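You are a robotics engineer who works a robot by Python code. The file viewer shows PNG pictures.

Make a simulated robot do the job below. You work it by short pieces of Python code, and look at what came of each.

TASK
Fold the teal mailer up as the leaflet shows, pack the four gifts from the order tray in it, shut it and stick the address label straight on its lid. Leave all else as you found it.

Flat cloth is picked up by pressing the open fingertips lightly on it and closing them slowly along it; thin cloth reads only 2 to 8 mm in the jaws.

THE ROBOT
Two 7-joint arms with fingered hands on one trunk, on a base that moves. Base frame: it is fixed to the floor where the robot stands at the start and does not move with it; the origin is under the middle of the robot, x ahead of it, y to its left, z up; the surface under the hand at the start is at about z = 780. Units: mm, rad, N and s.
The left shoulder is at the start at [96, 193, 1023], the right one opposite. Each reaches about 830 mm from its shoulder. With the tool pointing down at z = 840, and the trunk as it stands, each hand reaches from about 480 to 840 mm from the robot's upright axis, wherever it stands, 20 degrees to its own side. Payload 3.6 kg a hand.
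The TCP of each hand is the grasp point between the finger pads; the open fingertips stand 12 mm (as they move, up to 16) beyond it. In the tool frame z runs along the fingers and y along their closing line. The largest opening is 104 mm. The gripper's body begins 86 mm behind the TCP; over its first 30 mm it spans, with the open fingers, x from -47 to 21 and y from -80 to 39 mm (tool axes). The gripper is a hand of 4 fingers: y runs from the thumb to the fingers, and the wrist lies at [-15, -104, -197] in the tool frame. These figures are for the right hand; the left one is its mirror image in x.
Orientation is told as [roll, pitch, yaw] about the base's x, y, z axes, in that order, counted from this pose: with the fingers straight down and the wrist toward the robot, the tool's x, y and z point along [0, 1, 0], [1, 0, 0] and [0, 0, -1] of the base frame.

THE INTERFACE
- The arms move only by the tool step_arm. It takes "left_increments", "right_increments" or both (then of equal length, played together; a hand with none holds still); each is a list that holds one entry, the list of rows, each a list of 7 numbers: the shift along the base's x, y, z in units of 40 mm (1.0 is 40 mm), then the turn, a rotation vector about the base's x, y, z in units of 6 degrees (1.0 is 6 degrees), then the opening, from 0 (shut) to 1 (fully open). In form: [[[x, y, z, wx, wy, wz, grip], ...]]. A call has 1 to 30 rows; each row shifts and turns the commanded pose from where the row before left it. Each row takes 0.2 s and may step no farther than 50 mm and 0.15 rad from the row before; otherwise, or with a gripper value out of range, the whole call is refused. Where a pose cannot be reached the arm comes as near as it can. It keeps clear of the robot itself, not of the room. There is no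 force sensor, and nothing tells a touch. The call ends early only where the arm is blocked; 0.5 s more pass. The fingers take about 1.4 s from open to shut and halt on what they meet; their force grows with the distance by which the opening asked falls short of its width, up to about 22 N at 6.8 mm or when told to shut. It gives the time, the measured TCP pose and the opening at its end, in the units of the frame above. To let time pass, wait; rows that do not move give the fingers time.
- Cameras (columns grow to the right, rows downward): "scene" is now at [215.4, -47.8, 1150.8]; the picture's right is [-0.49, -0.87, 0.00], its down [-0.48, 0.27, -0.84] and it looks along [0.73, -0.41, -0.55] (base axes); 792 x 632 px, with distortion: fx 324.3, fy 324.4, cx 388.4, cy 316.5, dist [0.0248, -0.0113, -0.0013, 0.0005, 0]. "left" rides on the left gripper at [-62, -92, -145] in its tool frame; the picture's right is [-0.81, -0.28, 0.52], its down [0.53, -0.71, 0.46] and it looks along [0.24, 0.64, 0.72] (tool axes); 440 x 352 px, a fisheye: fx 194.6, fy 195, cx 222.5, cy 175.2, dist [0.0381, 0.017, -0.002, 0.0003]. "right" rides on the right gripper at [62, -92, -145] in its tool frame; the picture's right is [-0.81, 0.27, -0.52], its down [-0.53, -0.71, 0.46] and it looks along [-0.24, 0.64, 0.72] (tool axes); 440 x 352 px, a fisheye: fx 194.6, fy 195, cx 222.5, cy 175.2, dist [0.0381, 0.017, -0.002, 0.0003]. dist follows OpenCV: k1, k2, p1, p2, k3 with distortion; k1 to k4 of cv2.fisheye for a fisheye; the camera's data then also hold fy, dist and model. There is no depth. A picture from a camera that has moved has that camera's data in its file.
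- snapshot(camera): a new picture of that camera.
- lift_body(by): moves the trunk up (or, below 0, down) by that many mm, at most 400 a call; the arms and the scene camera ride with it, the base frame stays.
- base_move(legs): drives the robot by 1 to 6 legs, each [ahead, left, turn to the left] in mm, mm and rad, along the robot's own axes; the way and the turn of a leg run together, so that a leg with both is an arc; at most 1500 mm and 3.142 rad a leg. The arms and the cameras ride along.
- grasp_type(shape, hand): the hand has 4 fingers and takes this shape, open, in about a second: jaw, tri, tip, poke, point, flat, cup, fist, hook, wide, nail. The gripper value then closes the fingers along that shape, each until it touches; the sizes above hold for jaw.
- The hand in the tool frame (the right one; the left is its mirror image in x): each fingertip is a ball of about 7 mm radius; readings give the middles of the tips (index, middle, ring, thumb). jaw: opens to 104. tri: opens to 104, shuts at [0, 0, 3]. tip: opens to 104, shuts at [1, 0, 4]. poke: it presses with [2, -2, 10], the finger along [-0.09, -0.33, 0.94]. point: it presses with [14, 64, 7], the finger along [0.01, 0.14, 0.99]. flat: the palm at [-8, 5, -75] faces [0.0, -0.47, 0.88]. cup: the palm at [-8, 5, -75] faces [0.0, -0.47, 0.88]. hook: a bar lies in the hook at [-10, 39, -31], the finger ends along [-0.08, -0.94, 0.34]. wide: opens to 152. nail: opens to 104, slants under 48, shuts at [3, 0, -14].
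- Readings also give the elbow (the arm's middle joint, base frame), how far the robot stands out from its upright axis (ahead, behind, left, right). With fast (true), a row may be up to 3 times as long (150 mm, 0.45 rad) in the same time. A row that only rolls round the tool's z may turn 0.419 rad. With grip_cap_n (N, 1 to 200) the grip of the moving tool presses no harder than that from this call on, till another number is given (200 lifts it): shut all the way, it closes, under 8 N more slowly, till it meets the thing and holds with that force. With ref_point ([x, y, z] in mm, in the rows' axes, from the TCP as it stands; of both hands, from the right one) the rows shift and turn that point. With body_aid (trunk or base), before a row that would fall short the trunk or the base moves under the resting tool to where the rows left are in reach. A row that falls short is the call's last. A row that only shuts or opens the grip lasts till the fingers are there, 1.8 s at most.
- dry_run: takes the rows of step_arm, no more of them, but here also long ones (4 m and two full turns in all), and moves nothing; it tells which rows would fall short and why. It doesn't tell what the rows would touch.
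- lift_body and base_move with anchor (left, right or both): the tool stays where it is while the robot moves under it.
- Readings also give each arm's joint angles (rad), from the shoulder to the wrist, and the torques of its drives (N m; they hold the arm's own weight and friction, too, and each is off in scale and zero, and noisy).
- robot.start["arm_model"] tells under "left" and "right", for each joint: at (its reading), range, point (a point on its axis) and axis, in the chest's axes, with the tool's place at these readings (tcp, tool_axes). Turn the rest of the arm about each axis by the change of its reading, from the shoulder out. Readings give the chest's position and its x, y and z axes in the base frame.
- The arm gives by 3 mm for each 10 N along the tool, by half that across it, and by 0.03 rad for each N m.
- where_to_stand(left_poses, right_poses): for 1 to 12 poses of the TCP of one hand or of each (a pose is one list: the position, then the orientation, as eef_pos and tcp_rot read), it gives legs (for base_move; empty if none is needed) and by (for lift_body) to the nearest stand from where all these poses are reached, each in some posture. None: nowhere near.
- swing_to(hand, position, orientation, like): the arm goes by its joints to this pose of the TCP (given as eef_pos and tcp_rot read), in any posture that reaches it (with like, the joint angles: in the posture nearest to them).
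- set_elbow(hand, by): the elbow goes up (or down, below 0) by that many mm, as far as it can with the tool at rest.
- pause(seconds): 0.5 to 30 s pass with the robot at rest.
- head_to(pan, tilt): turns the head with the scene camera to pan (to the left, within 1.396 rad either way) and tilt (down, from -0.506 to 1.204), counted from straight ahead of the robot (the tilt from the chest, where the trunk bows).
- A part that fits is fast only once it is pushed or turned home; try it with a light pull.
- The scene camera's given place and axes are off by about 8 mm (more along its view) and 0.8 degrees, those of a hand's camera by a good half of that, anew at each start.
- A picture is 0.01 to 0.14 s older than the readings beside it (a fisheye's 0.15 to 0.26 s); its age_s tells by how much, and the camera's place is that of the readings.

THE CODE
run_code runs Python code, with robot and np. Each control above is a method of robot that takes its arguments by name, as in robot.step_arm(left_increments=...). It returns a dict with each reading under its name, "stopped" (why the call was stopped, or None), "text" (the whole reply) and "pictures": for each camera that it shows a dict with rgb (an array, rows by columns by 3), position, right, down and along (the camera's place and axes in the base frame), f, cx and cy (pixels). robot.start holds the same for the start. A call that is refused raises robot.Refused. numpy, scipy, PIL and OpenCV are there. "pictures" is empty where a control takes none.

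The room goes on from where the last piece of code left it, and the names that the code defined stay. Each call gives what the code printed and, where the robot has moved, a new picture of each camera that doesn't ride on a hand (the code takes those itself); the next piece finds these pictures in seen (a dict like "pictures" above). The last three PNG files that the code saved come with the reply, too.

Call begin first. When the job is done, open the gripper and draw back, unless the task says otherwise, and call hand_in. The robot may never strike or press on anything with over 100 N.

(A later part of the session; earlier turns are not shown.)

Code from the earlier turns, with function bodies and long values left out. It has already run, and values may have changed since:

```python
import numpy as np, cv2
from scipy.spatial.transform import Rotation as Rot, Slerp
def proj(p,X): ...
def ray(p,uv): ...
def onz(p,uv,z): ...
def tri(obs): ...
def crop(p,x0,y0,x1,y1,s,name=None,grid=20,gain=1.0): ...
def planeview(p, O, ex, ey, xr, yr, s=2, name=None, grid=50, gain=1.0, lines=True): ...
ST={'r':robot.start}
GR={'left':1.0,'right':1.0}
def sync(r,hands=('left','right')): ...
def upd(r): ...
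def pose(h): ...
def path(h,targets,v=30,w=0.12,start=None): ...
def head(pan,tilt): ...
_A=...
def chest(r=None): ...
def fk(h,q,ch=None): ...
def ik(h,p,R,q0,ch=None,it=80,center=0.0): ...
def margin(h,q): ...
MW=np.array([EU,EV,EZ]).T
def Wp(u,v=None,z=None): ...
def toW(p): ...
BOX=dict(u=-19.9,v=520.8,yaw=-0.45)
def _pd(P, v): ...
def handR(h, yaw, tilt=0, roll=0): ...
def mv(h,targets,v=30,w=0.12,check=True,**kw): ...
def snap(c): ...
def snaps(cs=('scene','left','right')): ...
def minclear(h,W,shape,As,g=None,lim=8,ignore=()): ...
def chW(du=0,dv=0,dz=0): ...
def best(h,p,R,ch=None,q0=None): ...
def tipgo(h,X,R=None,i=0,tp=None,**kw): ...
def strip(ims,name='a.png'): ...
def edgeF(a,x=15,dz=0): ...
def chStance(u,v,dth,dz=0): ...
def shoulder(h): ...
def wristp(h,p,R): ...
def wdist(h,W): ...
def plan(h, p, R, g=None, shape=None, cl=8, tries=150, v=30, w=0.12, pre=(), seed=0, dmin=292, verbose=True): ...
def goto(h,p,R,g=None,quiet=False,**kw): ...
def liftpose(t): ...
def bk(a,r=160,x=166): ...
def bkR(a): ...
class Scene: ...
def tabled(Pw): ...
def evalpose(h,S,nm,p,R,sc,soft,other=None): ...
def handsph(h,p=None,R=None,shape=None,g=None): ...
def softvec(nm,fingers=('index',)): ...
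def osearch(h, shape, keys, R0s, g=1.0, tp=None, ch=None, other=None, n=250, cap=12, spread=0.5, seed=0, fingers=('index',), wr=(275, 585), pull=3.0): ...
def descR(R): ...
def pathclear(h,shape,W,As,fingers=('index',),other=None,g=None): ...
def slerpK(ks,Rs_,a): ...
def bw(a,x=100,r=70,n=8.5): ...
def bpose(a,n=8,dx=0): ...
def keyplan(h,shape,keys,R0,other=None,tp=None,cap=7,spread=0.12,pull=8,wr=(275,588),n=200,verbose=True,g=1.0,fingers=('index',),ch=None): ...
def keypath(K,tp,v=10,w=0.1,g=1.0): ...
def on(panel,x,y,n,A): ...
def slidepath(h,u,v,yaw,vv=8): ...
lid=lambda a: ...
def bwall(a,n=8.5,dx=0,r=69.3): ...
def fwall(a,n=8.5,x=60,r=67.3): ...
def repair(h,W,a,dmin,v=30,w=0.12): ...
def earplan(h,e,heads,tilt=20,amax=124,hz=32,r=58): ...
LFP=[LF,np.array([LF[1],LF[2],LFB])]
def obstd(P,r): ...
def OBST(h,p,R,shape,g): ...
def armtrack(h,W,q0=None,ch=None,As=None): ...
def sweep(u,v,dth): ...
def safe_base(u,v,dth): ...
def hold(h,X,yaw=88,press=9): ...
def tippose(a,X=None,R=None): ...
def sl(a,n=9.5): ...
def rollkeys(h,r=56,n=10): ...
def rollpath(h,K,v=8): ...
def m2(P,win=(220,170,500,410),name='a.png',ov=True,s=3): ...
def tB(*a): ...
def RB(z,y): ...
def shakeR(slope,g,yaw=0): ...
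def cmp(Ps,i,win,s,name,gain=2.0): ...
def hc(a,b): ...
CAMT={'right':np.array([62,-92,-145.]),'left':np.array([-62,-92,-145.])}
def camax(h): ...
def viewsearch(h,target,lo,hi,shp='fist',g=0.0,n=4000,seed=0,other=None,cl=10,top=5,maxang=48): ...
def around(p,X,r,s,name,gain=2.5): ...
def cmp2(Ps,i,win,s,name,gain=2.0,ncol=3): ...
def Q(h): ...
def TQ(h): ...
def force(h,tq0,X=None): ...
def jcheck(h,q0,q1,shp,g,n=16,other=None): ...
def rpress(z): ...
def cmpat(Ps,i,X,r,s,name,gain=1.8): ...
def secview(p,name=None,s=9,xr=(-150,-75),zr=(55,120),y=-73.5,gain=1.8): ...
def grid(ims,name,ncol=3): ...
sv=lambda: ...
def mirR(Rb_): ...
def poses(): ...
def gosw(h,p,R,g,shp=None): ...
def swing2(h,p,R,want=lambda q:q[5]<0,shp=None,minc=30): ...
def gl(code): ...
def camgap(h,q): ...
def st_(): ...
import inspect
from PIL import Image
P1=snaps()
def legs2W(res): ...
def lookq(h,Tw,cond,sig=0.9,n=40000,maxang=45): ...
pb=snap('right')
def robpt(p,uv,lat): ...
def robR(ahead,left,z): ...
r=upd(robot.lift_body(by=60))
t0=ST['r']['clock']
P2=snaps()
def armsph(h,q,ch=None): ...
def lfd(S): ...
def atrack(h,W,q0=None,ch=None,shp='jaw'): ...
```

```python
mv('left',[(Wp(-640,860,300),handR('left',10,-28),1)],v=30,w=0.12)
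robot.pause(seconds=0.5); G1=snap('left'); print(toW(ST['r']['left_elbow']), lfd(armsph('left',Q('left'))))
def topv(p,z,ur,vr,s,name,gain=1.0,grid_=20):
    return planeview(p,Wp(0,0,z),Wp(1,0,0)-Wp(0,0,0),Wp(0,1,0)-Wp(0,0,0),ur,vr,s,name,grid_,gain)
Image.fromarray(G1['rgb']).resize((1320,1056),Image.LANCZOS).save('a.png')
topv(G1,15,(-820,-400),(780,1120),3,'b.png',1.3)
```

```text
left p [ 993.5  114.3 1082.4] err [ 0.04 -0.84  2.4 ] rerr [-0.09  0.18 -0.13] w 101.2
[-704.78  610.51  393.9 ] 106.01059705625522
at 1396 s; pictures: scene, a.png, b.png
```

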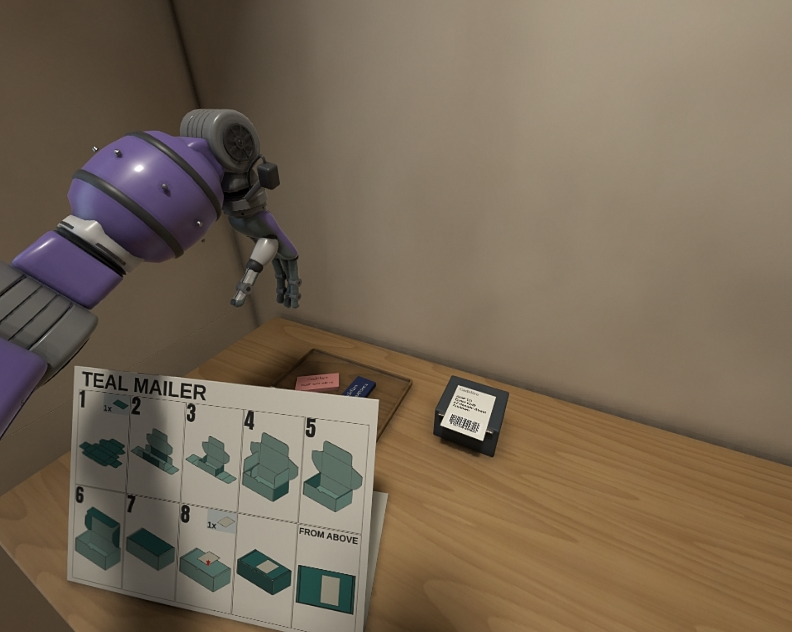

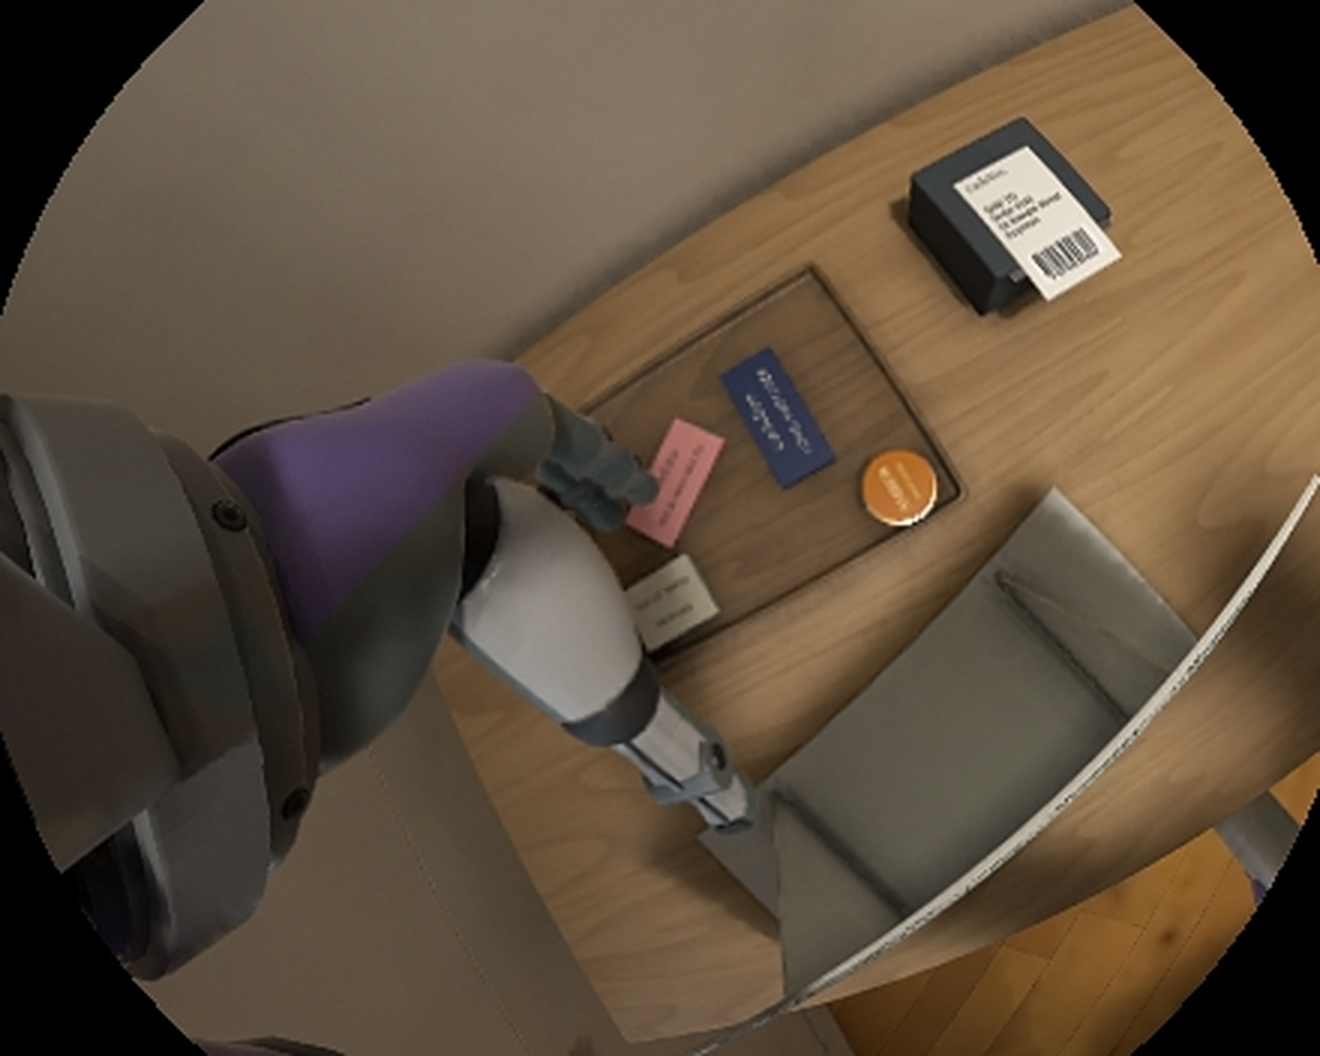

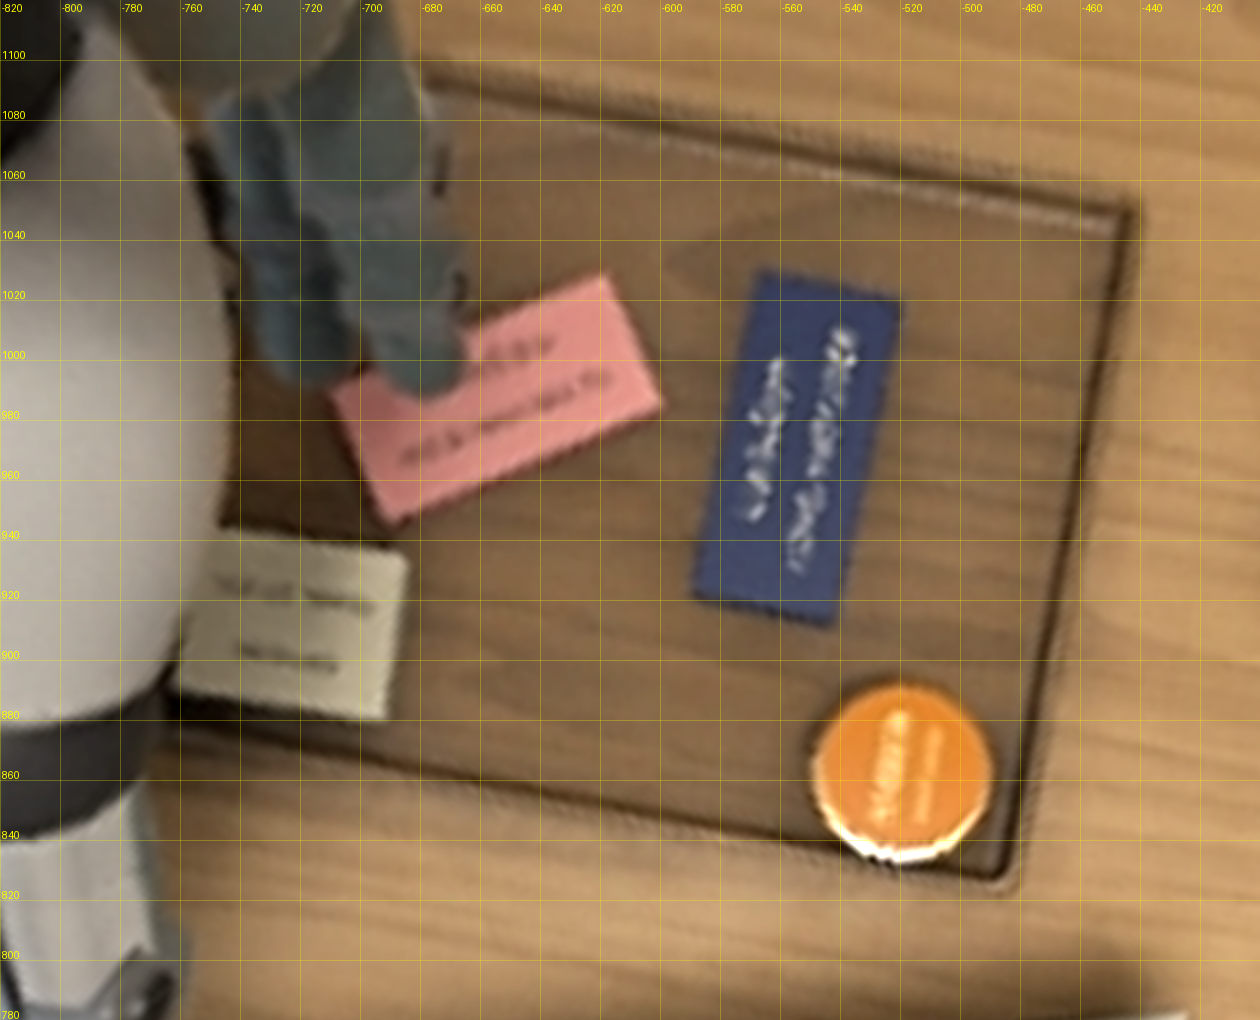

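```python
def elbow(h,by):
    r=upd(robot.set_elbow(hand=h,by=by)); print('elbow',r['stopped'],toW(r[h+'_elbow']).round(),Q(h).round(2),'leaf',round(lfd(armsph(h,Q(h)))),'cam',camgap(h,Q(h))); return r
elbow('left',120)
print(ST['r']['text'][:300])
for tgt,yaw,tilt in [((-760,900,260),10,-25),((-640,930,220),10,-20)]:
    p=Wp(*tgt); R=handR('left',yaw,tilt); W=path('left',[(p,R)],35,0.14); print(tgt,atrack('left',W), toW(p+R@CAMT['left']).round())
```

```text
elbow None [-713.  579.  515.] [ 2.68  1.02 -2.27  1.26  1.89 -1.41  0.14] leaf 189 cam 56
clock: 1397.9
left_eef_pos: [993.8, 114.1, 1082.4]
left_tcp_rot: [-0.003, 0.49, -0.367]
left_width: 101.2
left_shape: jaw
left_fingertips: [[-6.4, 58.8, 3.0], [11.0, 58.8, 3.1], [26.9, 59.5, 0.2], [-0.6, -59.4, 2.4]]
left_joint angles: [2.676, 1.023, -2.267, 1.265, 1.892, -1.414, 0.145]
left_joint t
(-760, 900, 260) {'err': np.float64(0.0), 'margin': np.float64(0.48), 'arm': np.float64(135.0), 'hand': np.float64(112.0), 'cam': np.float64(28.0), 'q': array([ 2.14,  1.01, -1.53,  0.67,  1.56, -1.51, -0.32]), 'elbow': array([-699.,  615.,  445.])} [-702.  869.  430.]
(-640, 930, 220) {'err': np.float64(0.0), 'margin': np.float64(0.55), 'arm': np.float64(106.0), 'hand': np.float64(111.0), 'cam': np.float64(56.0), 'q': array([ 2.04,  1.01, -1.53,  1.08,  1.53, -1.33,  0.09]), 'elbow': array([-700.,  616.,  426.])} [-584.  884.  388.]
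at 1398 s; pictures: scene
```

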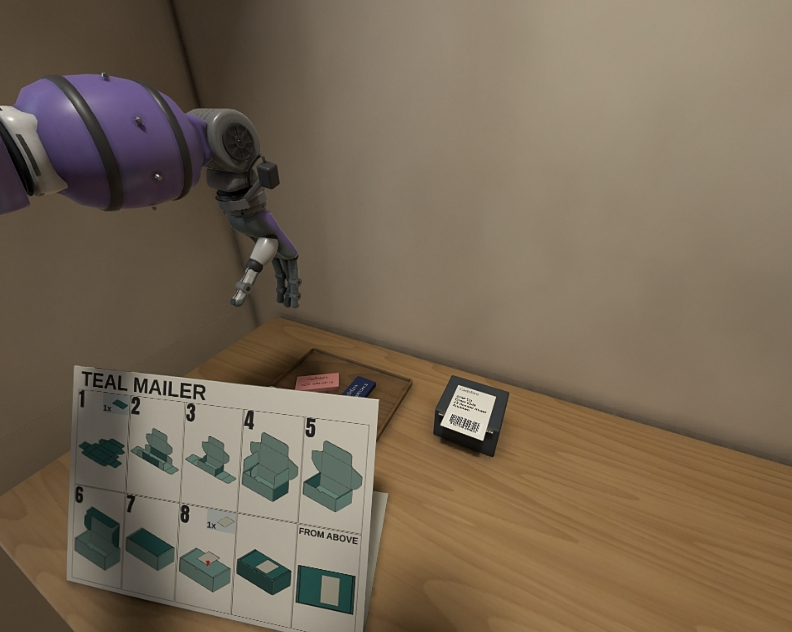

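```python
def stl(h='left'):
    q=Q(h); print('  elbow',toW(ST['r'][h+'_elbow']).round(),q.round(2),'leaf arm',round(lfd(armsph(h,q))),'hand',round(lfd(handsph(h))),'cam',camgap(h,q),'tcp',toW(pose(h)[0]).round(1))
mv('left',[(Wp(-760,900,260),handR('left',10,-22),1)],v=25,w=0.12); stl()
robot.pause(seconds=0.5); G2=snap('left')
mv('left',[(Wp(-640,950,200),handR('left',10,-15),1)],v=25,w=0.12); stl()
robot.pause(seconds=0.5); G3=snap('left')
Image.fromarray(G2['rgb']).resize((1320,1056),Image.LANCZOS).save('a.png')
Image.fromarray(G3['rgb']).resize((1320,1056),Image.LANCZOS).save('b.png')
```

```text
left p [1058.4  223.5 1041.1] err [ 0.48 -0.47  1.1 ] rerr [-0.21  0.2   0.02] w 101.2
  elbow [-710.  597.  470.] [ 2.39  1.04 -2.06  0.76  1.9  -1.34 -0.3 ] leaf arm 146 hand 139 cam 36 tcp [-759.6  900.6  261.1]
left p [1080.    94.3  981. ] err [-1.42 -1.81  1.  ] rerr [ 0.07  0.17 -0.03] w 101.2
  elbow [-691.  618.  463.] [ 2.34  0.96 -2.13  1.08  1.84 -1.02  0.07] leaf arm 114 hand 175 cam 65 tcp [-637.9  949.   201. ]
at 1402 s; pictures: scene, a.png, b.png
```

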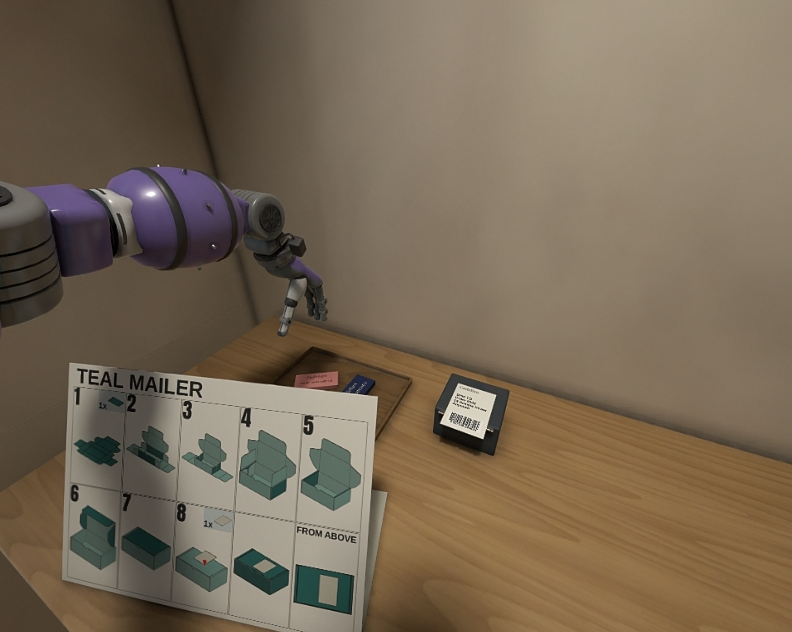

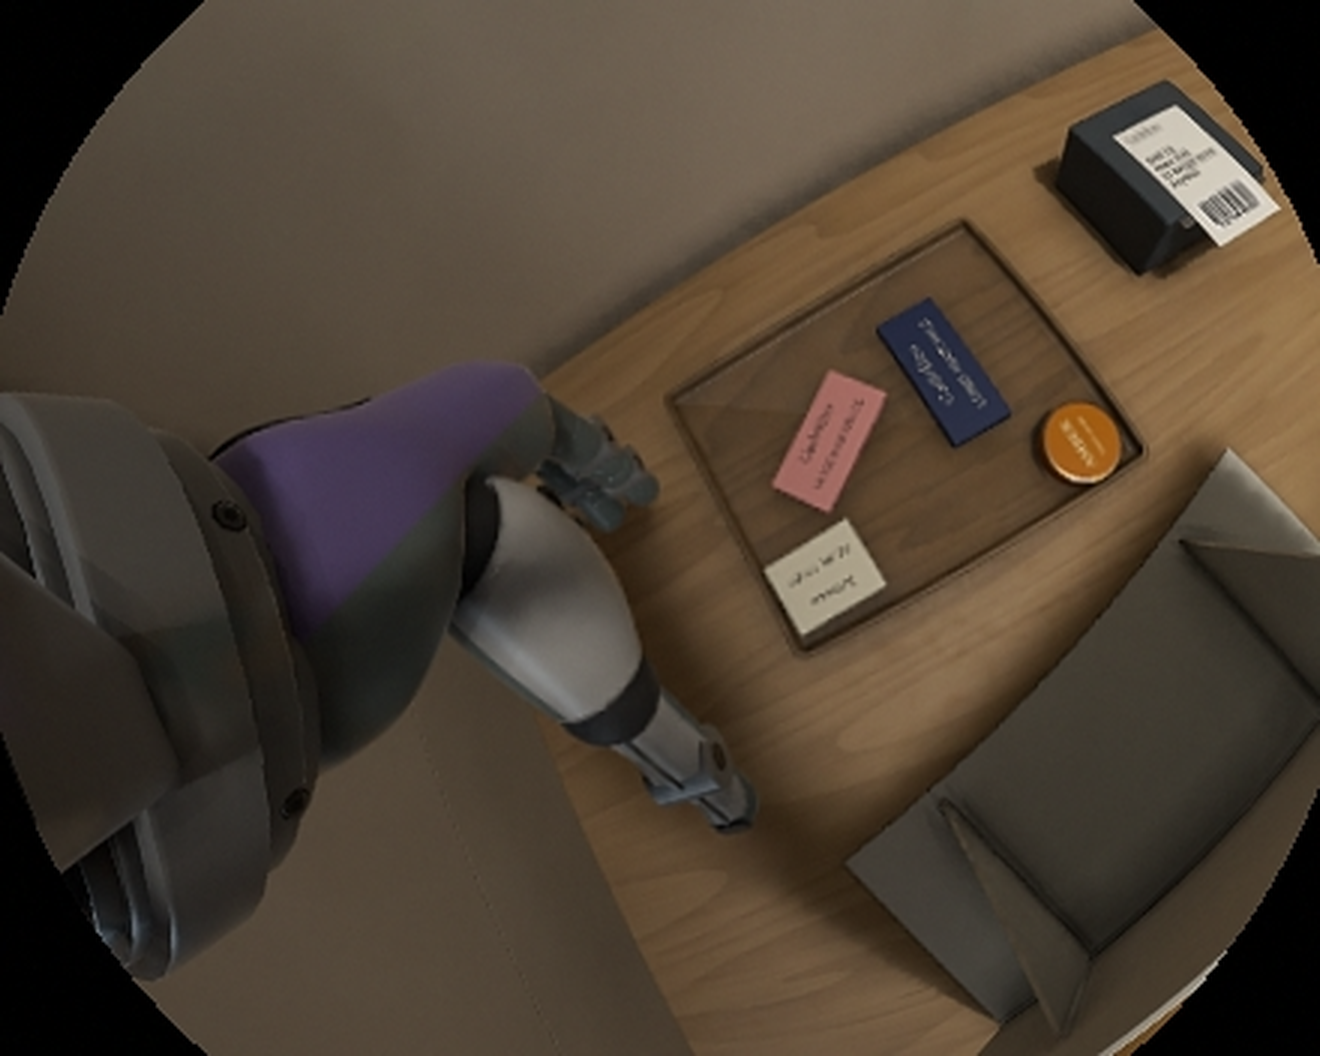

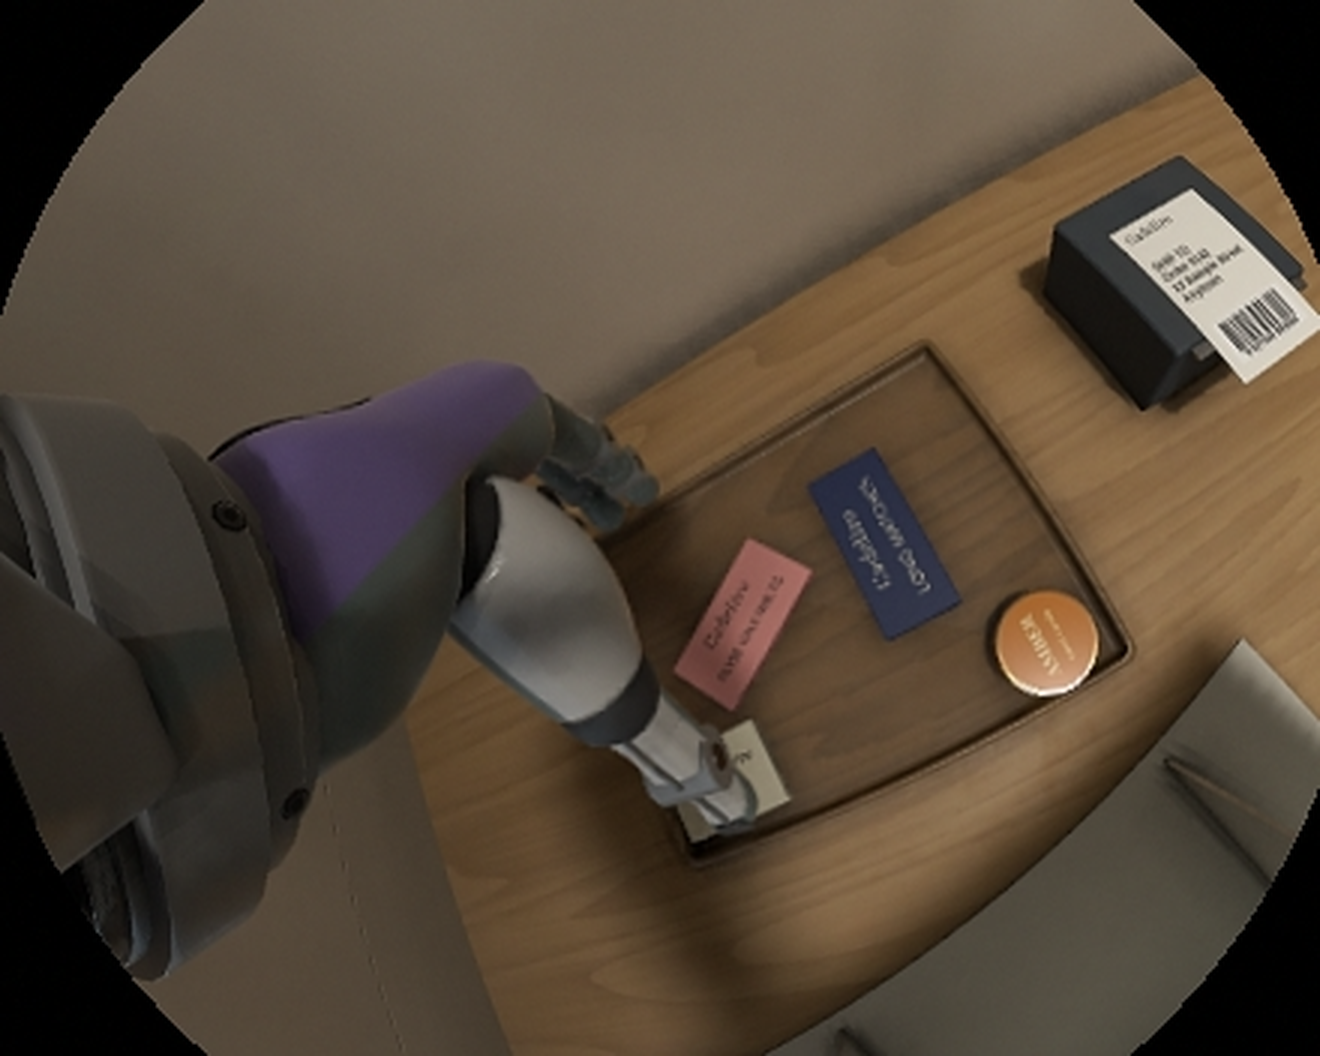

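```python
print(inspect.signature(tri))
def tW(*obs):
    A=np.zeros((3,3)); b=np.zeros(3); L=[]
    for p,uv in obs:
        o=np.array(p['position'],float); d=np.array(ray(p,np.array(uv,float))).reshape(-1,3)[0]; d/=np.linalg.norm(d)
        M=np.eye(3)-np.outer(d,d); A+=M; b+=M@o; L.append((M,o))
    X=np.linalg.solve(A,b); return toW(X).round(1), [round(float(np.linalg.norm(M@(X-o))),1) for M,o in L]
f3=lambda uv:(np.array(uv)+0.5)/3-0.5
pts={'blue BL':[(720,374),(877,328),(807,488)],'blue BR':[(769,348),(930,298),(874,447)],'blue FR':[(835,458),(1011,414),(961,602)],'blue FL':[(785,489),(957,446),(889,640)],
'pink BR':[(678,418),(831,369),(750,539)],'pink FR':[(725,440),(887,393),(812,570)],'pink FL':[(671,547),(829,511),(733,709)],'pink BL':[None,(772,485),(674,671)],
'soap BR':[(688,552),(846,518),(749,720)],'soap FR':[(720,610),(886,583),(790,799)],'soap FL':[(648,651),(804,635),(693,841)],
'tin':[(899,487),(1081,441),(1048,642)],'tray BR':[(812,265),(965,220),(927,341)],'tray FR':[(965,494),(1148,452),(1137,655)],'tray FL':[None,(801,654),(694,866)],
'label FL':[(1049,300),(1220,245),(1246,381)],'label BL':[(953,183),(1113,136),(1109,236)],'label BR':[(1027,146),(1174,105),(1193,189)],'label FR':[(1122,256),(1280,208),None]}
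for k,v in pts.items():
    print(k,tW(*[(G,f3(uv)) for G,uv in zip((G1,G2,G3),v) if uv is not None]))
```

```text
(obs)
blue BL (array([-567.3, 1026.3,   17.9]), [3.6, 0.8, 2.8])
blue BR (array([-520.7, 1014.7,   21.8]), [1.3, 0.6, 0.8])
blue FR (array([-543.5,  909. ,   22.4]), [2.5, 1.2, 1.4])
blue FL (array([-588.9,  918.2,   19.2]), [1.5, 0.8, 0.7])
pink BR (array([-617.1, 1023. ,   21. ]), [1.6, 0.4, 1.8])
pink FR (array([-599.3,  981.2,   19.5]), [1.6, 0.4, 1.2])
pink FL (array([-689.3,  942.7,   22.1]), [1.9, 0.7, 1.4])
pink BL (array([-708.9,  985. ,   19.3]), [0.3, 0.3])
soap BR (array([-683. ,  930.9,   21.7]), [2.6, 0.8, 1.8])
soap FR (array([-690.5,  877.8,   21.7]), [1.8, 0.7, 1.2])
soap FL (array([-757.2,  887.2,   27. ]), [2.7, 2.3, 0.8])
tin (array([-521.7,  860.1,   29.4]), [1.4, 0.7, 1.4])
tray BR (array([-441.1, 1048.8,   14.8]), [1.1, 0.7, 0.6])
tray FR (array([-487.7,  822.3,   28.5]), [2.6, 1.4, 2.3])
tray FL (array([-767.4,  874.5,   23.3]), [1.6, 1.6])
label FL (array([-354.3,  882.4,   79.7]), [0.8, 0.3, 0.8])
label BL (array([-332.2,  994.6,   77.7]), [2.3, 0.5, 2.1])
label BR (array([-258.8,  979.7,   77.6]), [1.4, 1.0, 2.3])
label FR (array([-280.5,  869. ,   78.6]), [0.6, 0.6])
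at 1402 s; pictures: none, as the robot has not moved
```

```python
f8=lambda uv:np.array([330,240])+(np.array(uv)+0.5)/8-0.5
sc={'blue BL':(530,352),'blue BR':(610,396),'blue FL':(318,432),'blue FR':(392,478),'pink BR':(435,320),'pink FR':(403,366),'tin':(352,531),'tray BR':(829,428),'tray FR':(364,634),'label FL':(792,523),'label FR':(978,620),'label BR':(1210,490),'label BL':(1023,412)}
for k,s_ in sc.items():
    print(k,tW((P1[0],f8(s_)),*[(G,f3(uv)) for G,uv in zip((G1,G2,G3),pts[k]) if uv is not None]))
def hgt(p,top,uv):
    # height at which the ray passes the vertical through top
    X=Wp(top[0],top[1],0); o=np.array(p['position']); d=np.array(ray(p,uv)).reshape(-1,3)[0]; t=(X-o)[:2]@d[:2]/(d[:2]@d[:2]); return round(o[2]+t*d[2]-780,1)
for nm,top,a,b in [('blue',(-521,1015),(610,396),(608,420)),('pink',(-599,981),(403,366),(402,389)),('tray',(-487,822),(364,634),(364,664)),('tin',(-503,838),(352,572),(352,614))]:
    print(nm,hgt(P1[0],top,f8(a)),hgt(P1[0],top,f8(b)))
crop(pb,350,0,400,40,20,'a.png',gain=1.3)
```

```text
blue BL (array([-567.9, 1024.8,   20.8]), [1.2, 4.1, 0.7, 2.3])
blue BR (array([-520.4, 1015.2,   19.2]), [1.4, 1.7, 0.6, 0.6])
blue FL (array([-589.3,  917.7,   21.2]), [0.9, 1.8, 0.7, 0.4])
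blue FR (array([-543.5,  908.8,   20.3]), [1.7, 3.0, 0.6, 1.1])
pink BR (array([-617.2, 1022.5,   22.1]), [0.4, 1.7, 0.5, 1.7])
pink FR (array([-599.5,  980.3,   22.1]), [0.4, 1.7, 0.7, 1.1])
tin (array([-521.4,  859.8,   26.9]), [1.2, 1.8, 0.4, 1.4])
tray BR (array([-441. , 1049. ,   14.6]), [0.3, 1.1, 0.8, 0.6])
tray FR (array([-483.9,  821. ,   17.1]), [0.8, 3.5, 0.6, 3.1])
label FL (array([-353.1,  882.2,   77.6]), [1.6, 1.2, 0.7, 0.6])
label FR (array([-278.7,  868.6,   75.7]), [1.8, 1.3, 0.9])
label BR (array([-258.3,  979.8,   77.1]), [0.2, 1.5, 1.0, 2.3])
label BL (array([-332.5,  994.3,   77.5]), [1.1, 2.6, 0.6, 1.7])
blue 18.3 7.6
pink 22.1 11.8
tray 14.5 2.4
tin 26.1 9.1
at 1402 s; pictures: a.png
```

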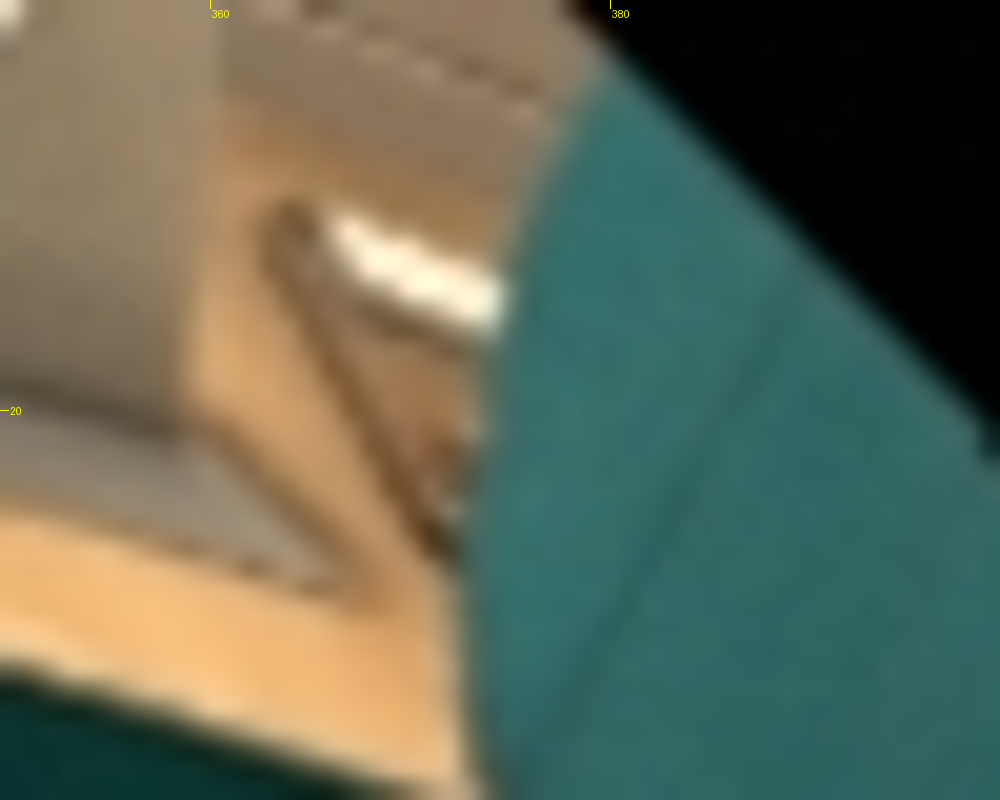

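```python
from scipy.optimize import least_squares
GIFT={'blue':dict(c=(-555.3,966.6),top=20,w=47,l=108,hd=102.4-90+0),'pink':dict(c=(-653.7,982.7),top=21,w=46,l=98,hd=-23),'soap':dict(c=(-721,909),top=24,w=53,l=70,hd=8),'tin':dict(c=(-521.5,860),top=27,w=57,l=57,hd=None)}
def handW(h,hd,tilt=0,roll=0):
    # hd: heading of closing line, deg clockwise from +v
    return handR(h,(hd+BOX['yaw'])*(1 if h=='left' else -1),tilt,roll)
print((MW if not callable(MW) else MW()).T@handW('left',30))
print((MW if not callable(MW) else MW()).T@handW('left',0,0,20))
def chS(u,ed,dth=-0.17,dz=0):
    v=359-0.172*u-ed*1.015
    cp,cR=chest(); bx,by,bt=ST['r']['robot x, y, heading']
    z=cp[2]+dz; ah=45-(z-1208)*0.235; pit=np.radians(25.4-(z-1208)*0.083)
    th=-0.213+dth; X=Wp(u,v,0)
    return np.array([X[0]+ah*np.cos(th),X[1]+ah*np.sin(th),z]),Rot.from_euler('ZY',[th,pit]).as_matrix()
print(chS(-310,(359+0.172*310-290)/1.015),chest())
L1=np.linalg.norm(fk('left',Q('left'))[2][3]-fk('left',Q('left'))[2][1]); L2=np.linalg.norm(fk('left',Q('left'))[2][3]-fk('left',Q('left'))[2][5]); print(L1,L2)
def postures(h,p,R,ch,q0=None,n=14):
    # walk the self-motion
    q,e,er,P=ik(h,p,R,q0 if q0 is not None else [2.2,0.9,-2.0,1.2,1.8,-1.0,0],ch=ch,center=0.05)
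    if e>1 or er>0.5: return []
    out=[]
    for sg in (1,-1):
        qq=q.copy()
        for k in range(n):
            if not(sg==-1 and k==0): out.append((toW(fk(h,qq,ch=ch)[2][3]).round(),round(lfd(armsph(h,qq,ch))),round(margin(h,qq),2),qq.copy()))
            p0,R0_=fk(h,qq,ch=ch)[:2]; J=np.zeros((6,7))
            for j in range(7):
                d=qq.copy(); d[j]+=1e-4; p1,R1=fk(h,d,ch=ch)[:2]; J[:3,j]=(p1-p0)/1e-4/300; J[3:,j]=Rot.from_matrix(R1@R0_.T).as_rotvec()/1e-4
            nv=np.linalg.svd(J)[2][-1]; nv*=-np.sign(nv[2])*sg
            qq,e,er,P=ik(h,p,R,qq+0.18*nv,ch=ch,center=0.0,it=10)
            if e>1 or margin(h,qq)<0.05: break
    return out
for o in sorted(postures('left',Wp(-654,983,13),handW('left',-23,-10),chS(-380,60)),key=lambda o:o[3][2]): print(o[:3],o[3].round(2))
```

```text
[[-0.87  0.5   0.  ]
 [ 0.5   0.87  0.  ]
 [ 0.    0.   -1.  ]]
[[-0.94  0.    0.34]
 [ 0.    1.    0.  ]
 [-0.34  0.   -0.94]]
(array([ 409.65, -104.26, 1201.9 ]), array([[ 0.83,  0.37,  0.41],
       [-0.34,  0.93, -0.16],
       [-0.44,  0.  ,  0.9 ]])) (array([ 409. , -106. , 1201.9]), array([[ 0.83,  0.38,  0.41],
       [-0.34,  0.93, -0.17],
       [-0.44,  0.  ,  0.9 ]]))
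313.37416463690323 289.48071379977875
(array([-740.,  715.,  411.]), 50, 0.18) [ 2.11  0.85 -2.39  1.39  1.16 -0.68  1.47]
(array([-749.,  708.,  398.]), 44, 0.31) [ 2.04  0.9  -2.25  1.39  1.12 -0.74  1.42]
(array([-756.,  702.,  385.]), 37, 0.45) [ 1.96  0.93 -2.12  1.39  1.08 -0.8   1.38]
(array([-761.,  695.,  372.]), 32, 0.59) [ 1.88  0.96 -1.98  1.39  1.04 -0.85  1.34]
(array([-765.,  689.,  359.]), 24, 0.72) [ 1.79  0.97 -1.84  1.39  1.   -0.9   1.31]
(array([-768.,  684.,  347.]), 17, 0.86) [ 1.7   0.98 -1.7   1.39  0.96 -0.95  1.27]
(array([-769.,  678.,  334.]), 6, 1.0) [ 1.61  0.99 -1.56  1.39  0.92 -0.99  1.23]
(array([-769.,  673.,  322.]), -5, 0.98) [ 1.52  0.98 -1.42  1.39  0.88 -1.03  1.19]
(array([-768.,  668.,  309.]), -17, 0.93) [ 1.43  0.97 -1.29  1.39  0.84 -1.07  1.15]
(array([-766.,  663.,  295.]), -28, 0.89) [ 1.34  0.95 -1.15  1.39  0.8  -1.11  1.11]
(array([-763.,  658.,  282.]), -36, 0.85) [ 1.26  0.93 -1.01  1.39  0.75 -1.16  1.06]
(array([-758.,  653.,  267.]), -40, 0.81) [ 1.19  0.89 -0.88  1.39  0.7  -1.2   1.01]
(array([-751.,  648.,  252.]), -42, 0.77) [ 1.12  0.85 -0.74  1.39  0.64 -1.24  0.95]
(array([-742.,  643.,  237.]), -44, 0.73) [ 1.05  0.8  -0.61  1.39  0.58 -1.28  0.89]
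(array([-731.,  639.,  222.]), -46, 0.69) [ 1.    0.74 -0.49  1.39  0.51 -1.32  0.82]
(array([-717.,  635.,  208.]), -49, 0.65) [ 0.96  0.67 -0.37  1.39  0.44 -1.36  0.75]
(array([-702.,  633.,  194.]), -49, 0.62) [ 0.93  0.6  -0.25  1.39  0.36 -1.39  0.68]
at 1402 s; pictures: none, as the robot has not moved
```

```python
def ikq3(h,p,R,ch,q3=-2.0,q0=None):
    q0=np.array(q0 if q0 is not None else [2.0,0.9,q3,1.3,1.3,-0.8,0.8],float); idx=[0,1,3,4,5,6]; rg=_A[h]['rg']
    q=q0.copy(); q[2]=q3
    for it in range(30):
        p0,R0_=fk(h,q,ch=ch)[:2]; e=np.r_[(p-p0)/300,Rot.from_matrix(R@R0_.T).as_rotvec()]
        if np.linalg.norm(e)<1e-3: return q
        J=np.zeros((6,6))
        for a,j in enumerate(idx):
            d=q.copy(); d[j]+=1e-4; p1,R1=fk(h,d,ch=ch)[:2]; J[:3,a]=(p1-p0)/1e-4/300; J[3:,a]=Rot.from_matrix(R1@R0_.T).as_rotvec()/1e-4
        dq=J.T@np.linalg.solve(J@J.T+1e-3*np.eye(6),e); dq*=min(1,0.5/np.abs(dq).max()); q[idx]+=dq; q=np.clip(q,rg[:,0],rg[:,1])
    return None
import itertools,time
def scanst(name,hd,tilt,roll,us=(-200,-280,-360,-440,-520),eds=(50,),dths=(-0.17,),dzs=(0,80,160),q3=-2.0):
    g=GIFT[name]; p=Wp(*g['c'],g['top']-7); R=handW('left',hd,tilt,roll); print(name,hd,tilt,roll,'hand',round(lfd(handsph('left',p,R,'jaw',0.75))))
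    for dz in dzs:
      for ed in eds:
        for dth in dths:
            row=[]
            for u in us:
                ch=chS(u,ed,dth,dz); q=ikq3('left',p,R,ch,q3)
                row.append('   --     ' if q is None else '%4d/%.2f '%(lfd(armsph('left',q,ch)),margin('left',q)))
            print('  dz',dz,'ed',ed,'dth',dth,''.join(row))
scanst('pink',-23,-10,0); scanst('soap',8,-15,0); scanst('blue',-78,0,0); scanst('blue',102,0,0); scanst('tin',-78,0,0); scanst('tin',-45,0,0)
```

```text
pink -23 -10 0 hand 152
  dz 0 ed 50 dth -0.17    3/0.57   14/0.57   30/0.57   50/0.57   60/0.57 
  dz 80 ed 50 dth -0.17    --       25/0.57   40/0.57   55/0.57   70/0.57 
  dz 160 ed 50 dth -0.17    --        --        --       48/0.57   59/0.57 
soap 8 -15 0 hand 111
  dz 0 ed 50 dth -0.17  -19/0.52  -11/0.57   -3/0.57    9/0.57   30/0.57 
  dz 80 ed 50 dth -0.17    --        5/0.57   16/0.57   27/0.57   41/0.57 
  dz 160 ed 50 dth -0.17    --        --       21/0.57   34/0.57   45/0.57 
blue -78 0 0 hand 134
  dz 0 ed 50 dth -0.17   12/0.57   31/0.57   44/0.50   45/0.43   43/0.39 
  dz 80 ed 50 dth -0.17   12/0.57   27/0.57   40/0.57   47/0.57   45/0.38 
  dz 160 ed 50 dth -0.17    --        --        --        --        --     
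blue 102 0 0 hand 186
  dz 0 ed 50 dth -0.17    --        --       24/0.25   43/0.32   48/0.39 
  dz 80 ed 50 dth -0.17    --        --        --        --       47/0.19 
  dz 160 ed 50 dth -0.17    --        --        --        --        --     
tin -78 0 0 hand 26
  dz 0 ed 50 dth -0.17  -38/0.51  -21/0.38   -2/0.22   11/0.09   18/0.03 
  dz 80 ed 50 dth -0.17  -29/0.54  -19/0.39   -7/0.27    0/0.19    3/0.16 
  dz 160 ed 50 dth -0.17  -24/0.57  -19/0.47  -15/0.38  -13/0.34  -18/0.32 
tin -45 0 0 hand -1
  dz 0 ed 50 dth -0.17  -59/0.57  -54/0.53  -36/0.44  -17/0.35   -6/0.31 
  dz 80 ed 50 dth -0.17  -47/0.57  -45/0.57  -36/0.57  -26/0.49  -19/0.44 
  dz 160 ed 50 dth -0.17  -41/0.57  -39/0.57  -37/0.57  -33/0.57  -32/0.53
at 1402 s; pictures: none, as the robot has not moved
```

```python
us=(-300,-380,-460,-540,-600)
for a in [('tin',-100,0,-20),('tin',-120,0,-15),('tin',100,0,0),('tin',130,0,0),('tin',100,0,10),('soap',-82,0,-20),('soap',98,0,0),('soap',8,-4,0),('soap',8,-4,-20),('blue',-78,0,-15),('pink',-23,-3,0),('pink',-23,-3,-15)]:
    scanst(*a,us=us,dzs=(0,70))
```

```text
tin -100 0 -20 hand 95
  dz 0 ed 50 dth -0.17   37/0.26   46/0.24   42/0.22   37/0.19   25/0.14 
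  dz 70 ed 50 dth -0.17   32/0.38   42/0.33   45/0.29   19/0.16    --     
tin -120 0 -15 hand 111
  dz 0 ed 50 dth -0.17   39/0.25   48/0.10    --        --        --     
  dz 70 ed 50 dth -0.17   39/0.38   50/0.27   52/0.19   30/0.24    --     
tin 100 0 0 hand 79
  dz 0 ed 50 dth -0.17    3/0.47   22/0.57   44/0.57   56/0.57   60/0.57 
  dz 70 ed 50 dth -0.17   16/0.31   30/0.43   46/0.57   62/0.57   71/0.57 
tin 130 0 0 hand 68
  dz 0 ed 50 dth -0.17   31/0.51   47/0.54   54/0.56   57/0.57   59/0.56 
  dz 70 ed 50 dth -0.17   37/0.41   53/0.46   68/0.49   81/0.51   82/0.51 
tin 100 0 10 hand 79
  dz 0 ed 50 dth -0.17   21/0.42   40/0.48   53/0.55   55/0.57   58/0.57 
  dz 70 ed 50 dth -0.17   29/0.28   45/0.36   60/0.43   75/0.49   82/0.52 
soap -82 0 -20 hand 185
  dz 0 ed 50 dth -0.17   27/0.52   41/0.40   49/0.32   53/0.27   56/0.24 
  dz 70 ed 50 dth -0.17   31/0.54   51/0.56   68/0.46   75/0.39   77/0.35 
soap 98 0 0 hand 167
  dz 0 ed 50 dth -0.17    --       26/0.26   44/0.38   71/0.49   86/0.57 
  dz 70 ed 50 dth -0.17    --        --       59/0.21   77/0.33   93/0.42 
soap 8 -4 0 hand 77
  dz 0 ed 50 dth -0.17  -35/0.57  -27/0.57  -15/0.57    6/0.53   27/0.49 
  dz 70 ed 50 dth -0.17  -18/0.57  -10/0.57    0/0.57   15/0.57   27/0.57 
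soap 8 -4 -20 hand 63
  dz 0 ed 50 dth -0.17  -44/0.57  -33/0.57  -14/0.57   11/0.52   28/0.53 
  dz 70 ed 50 dth -0.17  -28/0.57  -18/0.57   -5/0.57   10/0.57   22/0.57 
blue -78 0 -15 hand 181
  dz 0 ed 50 dth -0.17   28/0.47   37/0.39   33/0.33   22/0.29    --     
  dz 70 ed 50 dth -0.17    --        --        --        --        --     
pink -23 -3 0 hand 131
  dz 0 ed 50 dth -0.17    1/0.57   19/0.57   41/0.57   56/0.57   60/0.57 
  dz 70 ed 50 dth -0.17   14/0.57   28/0.57   44/0.57   60/0.57   70/0.57 
pink -23 -3 -15 hand 146
  dz 0 ed 50 dth -0.17   17/0.57   36/0.57   53/0.57   55/0.57   57/0.57 
  dz 70 ed 50 dth -0.17   23/0.57   39/0.57   54/0.57   67/0.57   74/0.57
at 1402 s; pictures: none, as the robot has not moved
```

```python
print('FL corner',toW(onz(G1,f3((625,1040)),780)).round())
print('back edge',[toW(onz(G1,f3(uv),780)).round() for uv in [(520,356),(800,165),(1100,15)]])
print('front edge',[toW(onz(G1,f3(uv),780)).round() for uv in [(830,1003),(1200,830)]])
print('leg foot',toW(onz(P1[0],(258,458),0)).round(), toW(onz(P1[0],(263,452),0)).round())
crop(P1[0],170,330,330,480,6,'a.png',gain=2.0)
```

```text
FL corner [[-1070.   572.     0.]]
back edge [array([[-697., 1203.,    0.]]), array([[-367., 1145.,    0.]]), array([[  27., 1071.,    0.]])]
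front edge [array([[-844.,  521.,    0.]]), array([[-488.,  461.,    0.]])]
leg foot [[-1000.   592.  -780.]] [[-1009.   623.  -780.]]
at 1402 s; pictures: a.png
```

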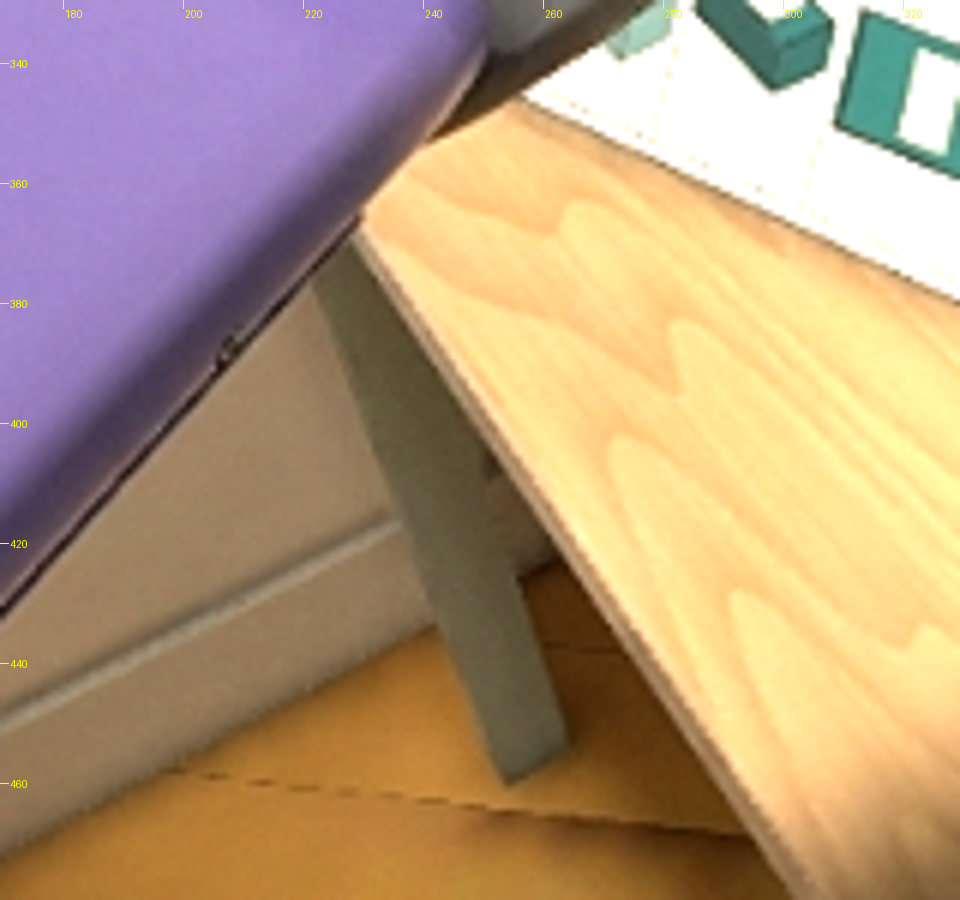

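```python
W=path('left',[(Wp(-600,920,300),handW('left',20,-10)),(Wp(-380,810,310),handW('left',70,0))],30,0.12); print(atrack('left',W))
mv('left',[(Wp(-600,920,300),handW('left',20,-10),1),(Wp(-380,810,310),handW('left',70,0),1)],v=30,w=0.12); stl()
r=upd(robot.lift_body(by=30)); sync(r); print(chest()[0])
def stance(u,ed): return u,359-0.172*u-ed*1.015
print(stance(-560,58), sweep(*stance(-560,58),-0.17))
```

```text
{'err': np.float64(0.0), 'margin': np.float64(0.65), 'arm': np.float64(107.0), 'hand': np.float64(62.0), 'cam': np.float64(43.0), 'q': array([ 1.92,  0.99, -1.13,  1.83,  1.74, -1.3 , -0.21]), 'elbow': array([-696.,  620.,  406.])}
left p [ 889.1 -128.9 1090.5] err [-0.52 -0.48  0.5 ] rerr [ 0.09 -0.22 -0.02] w 101.2
  elbow [-701.  598.  492.] [ 2.5   1.   -1.89  1.83  2.02 -0.97 -0.32] leaf arm 168 hand 62 cam 52 tcp [-379.4  809.6  310.5]
[ 400.5 -102.3 1233. ]
(-560, 396.45) {'left': (314, 84), 'right': (115, 345)}
at 1406 s; pictures: scene
```

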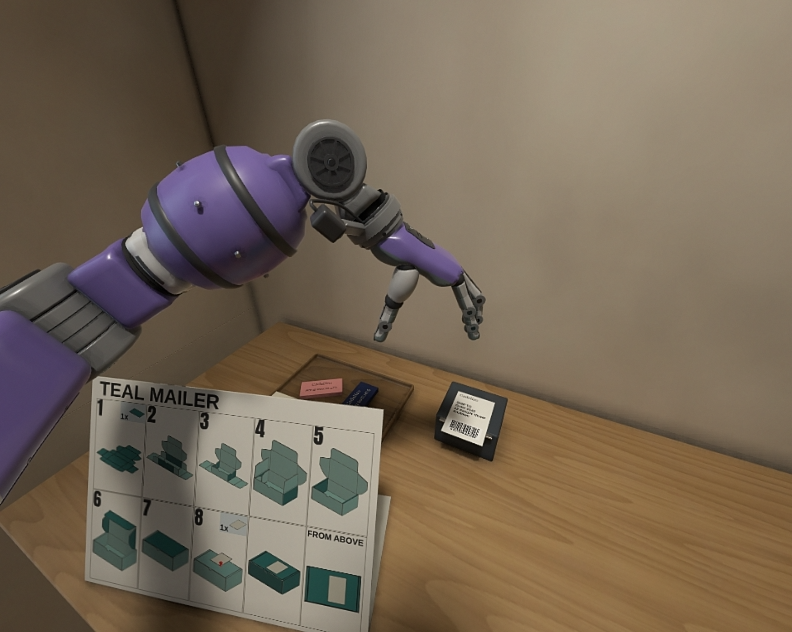

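```python
t0=ST['r']['clock']; safe_base(*stance(-570,115),-0.17); print(ST['r']['clock']-t0)
t0=ST['r']['clock']; safe_base(*stance(-560,58),-0.17); print(ST['r']['clock']-t0)
head(0.0,0.7); robot.pause(seconds=0.5); stl()
G4=snap('left'); S4=snap('scene')
Image.fromarray(G4['rgb']).resize((1320,1056),Image.LANCZOS).save('a.png')
```

```text
sweep {'left': (314, 84), 'right': (112, 349)}
base None [466.7, 157.4, -0.381]
3.099999999999909
sweep {'left': (331, 123), 'right': (155, 345)}
base None [520.9, 131.9, -0.384]
1.2999999999999545
  elbow [-938.  726.  415.] [ 1.74  0.92 -0.97  1.79  1.66 -1.38 -0.22] leaf arm 113 hand 196 cam 40 tcp [-633.2  918.3  342.1]
at 1412 s; pictures: scene, a.png
```

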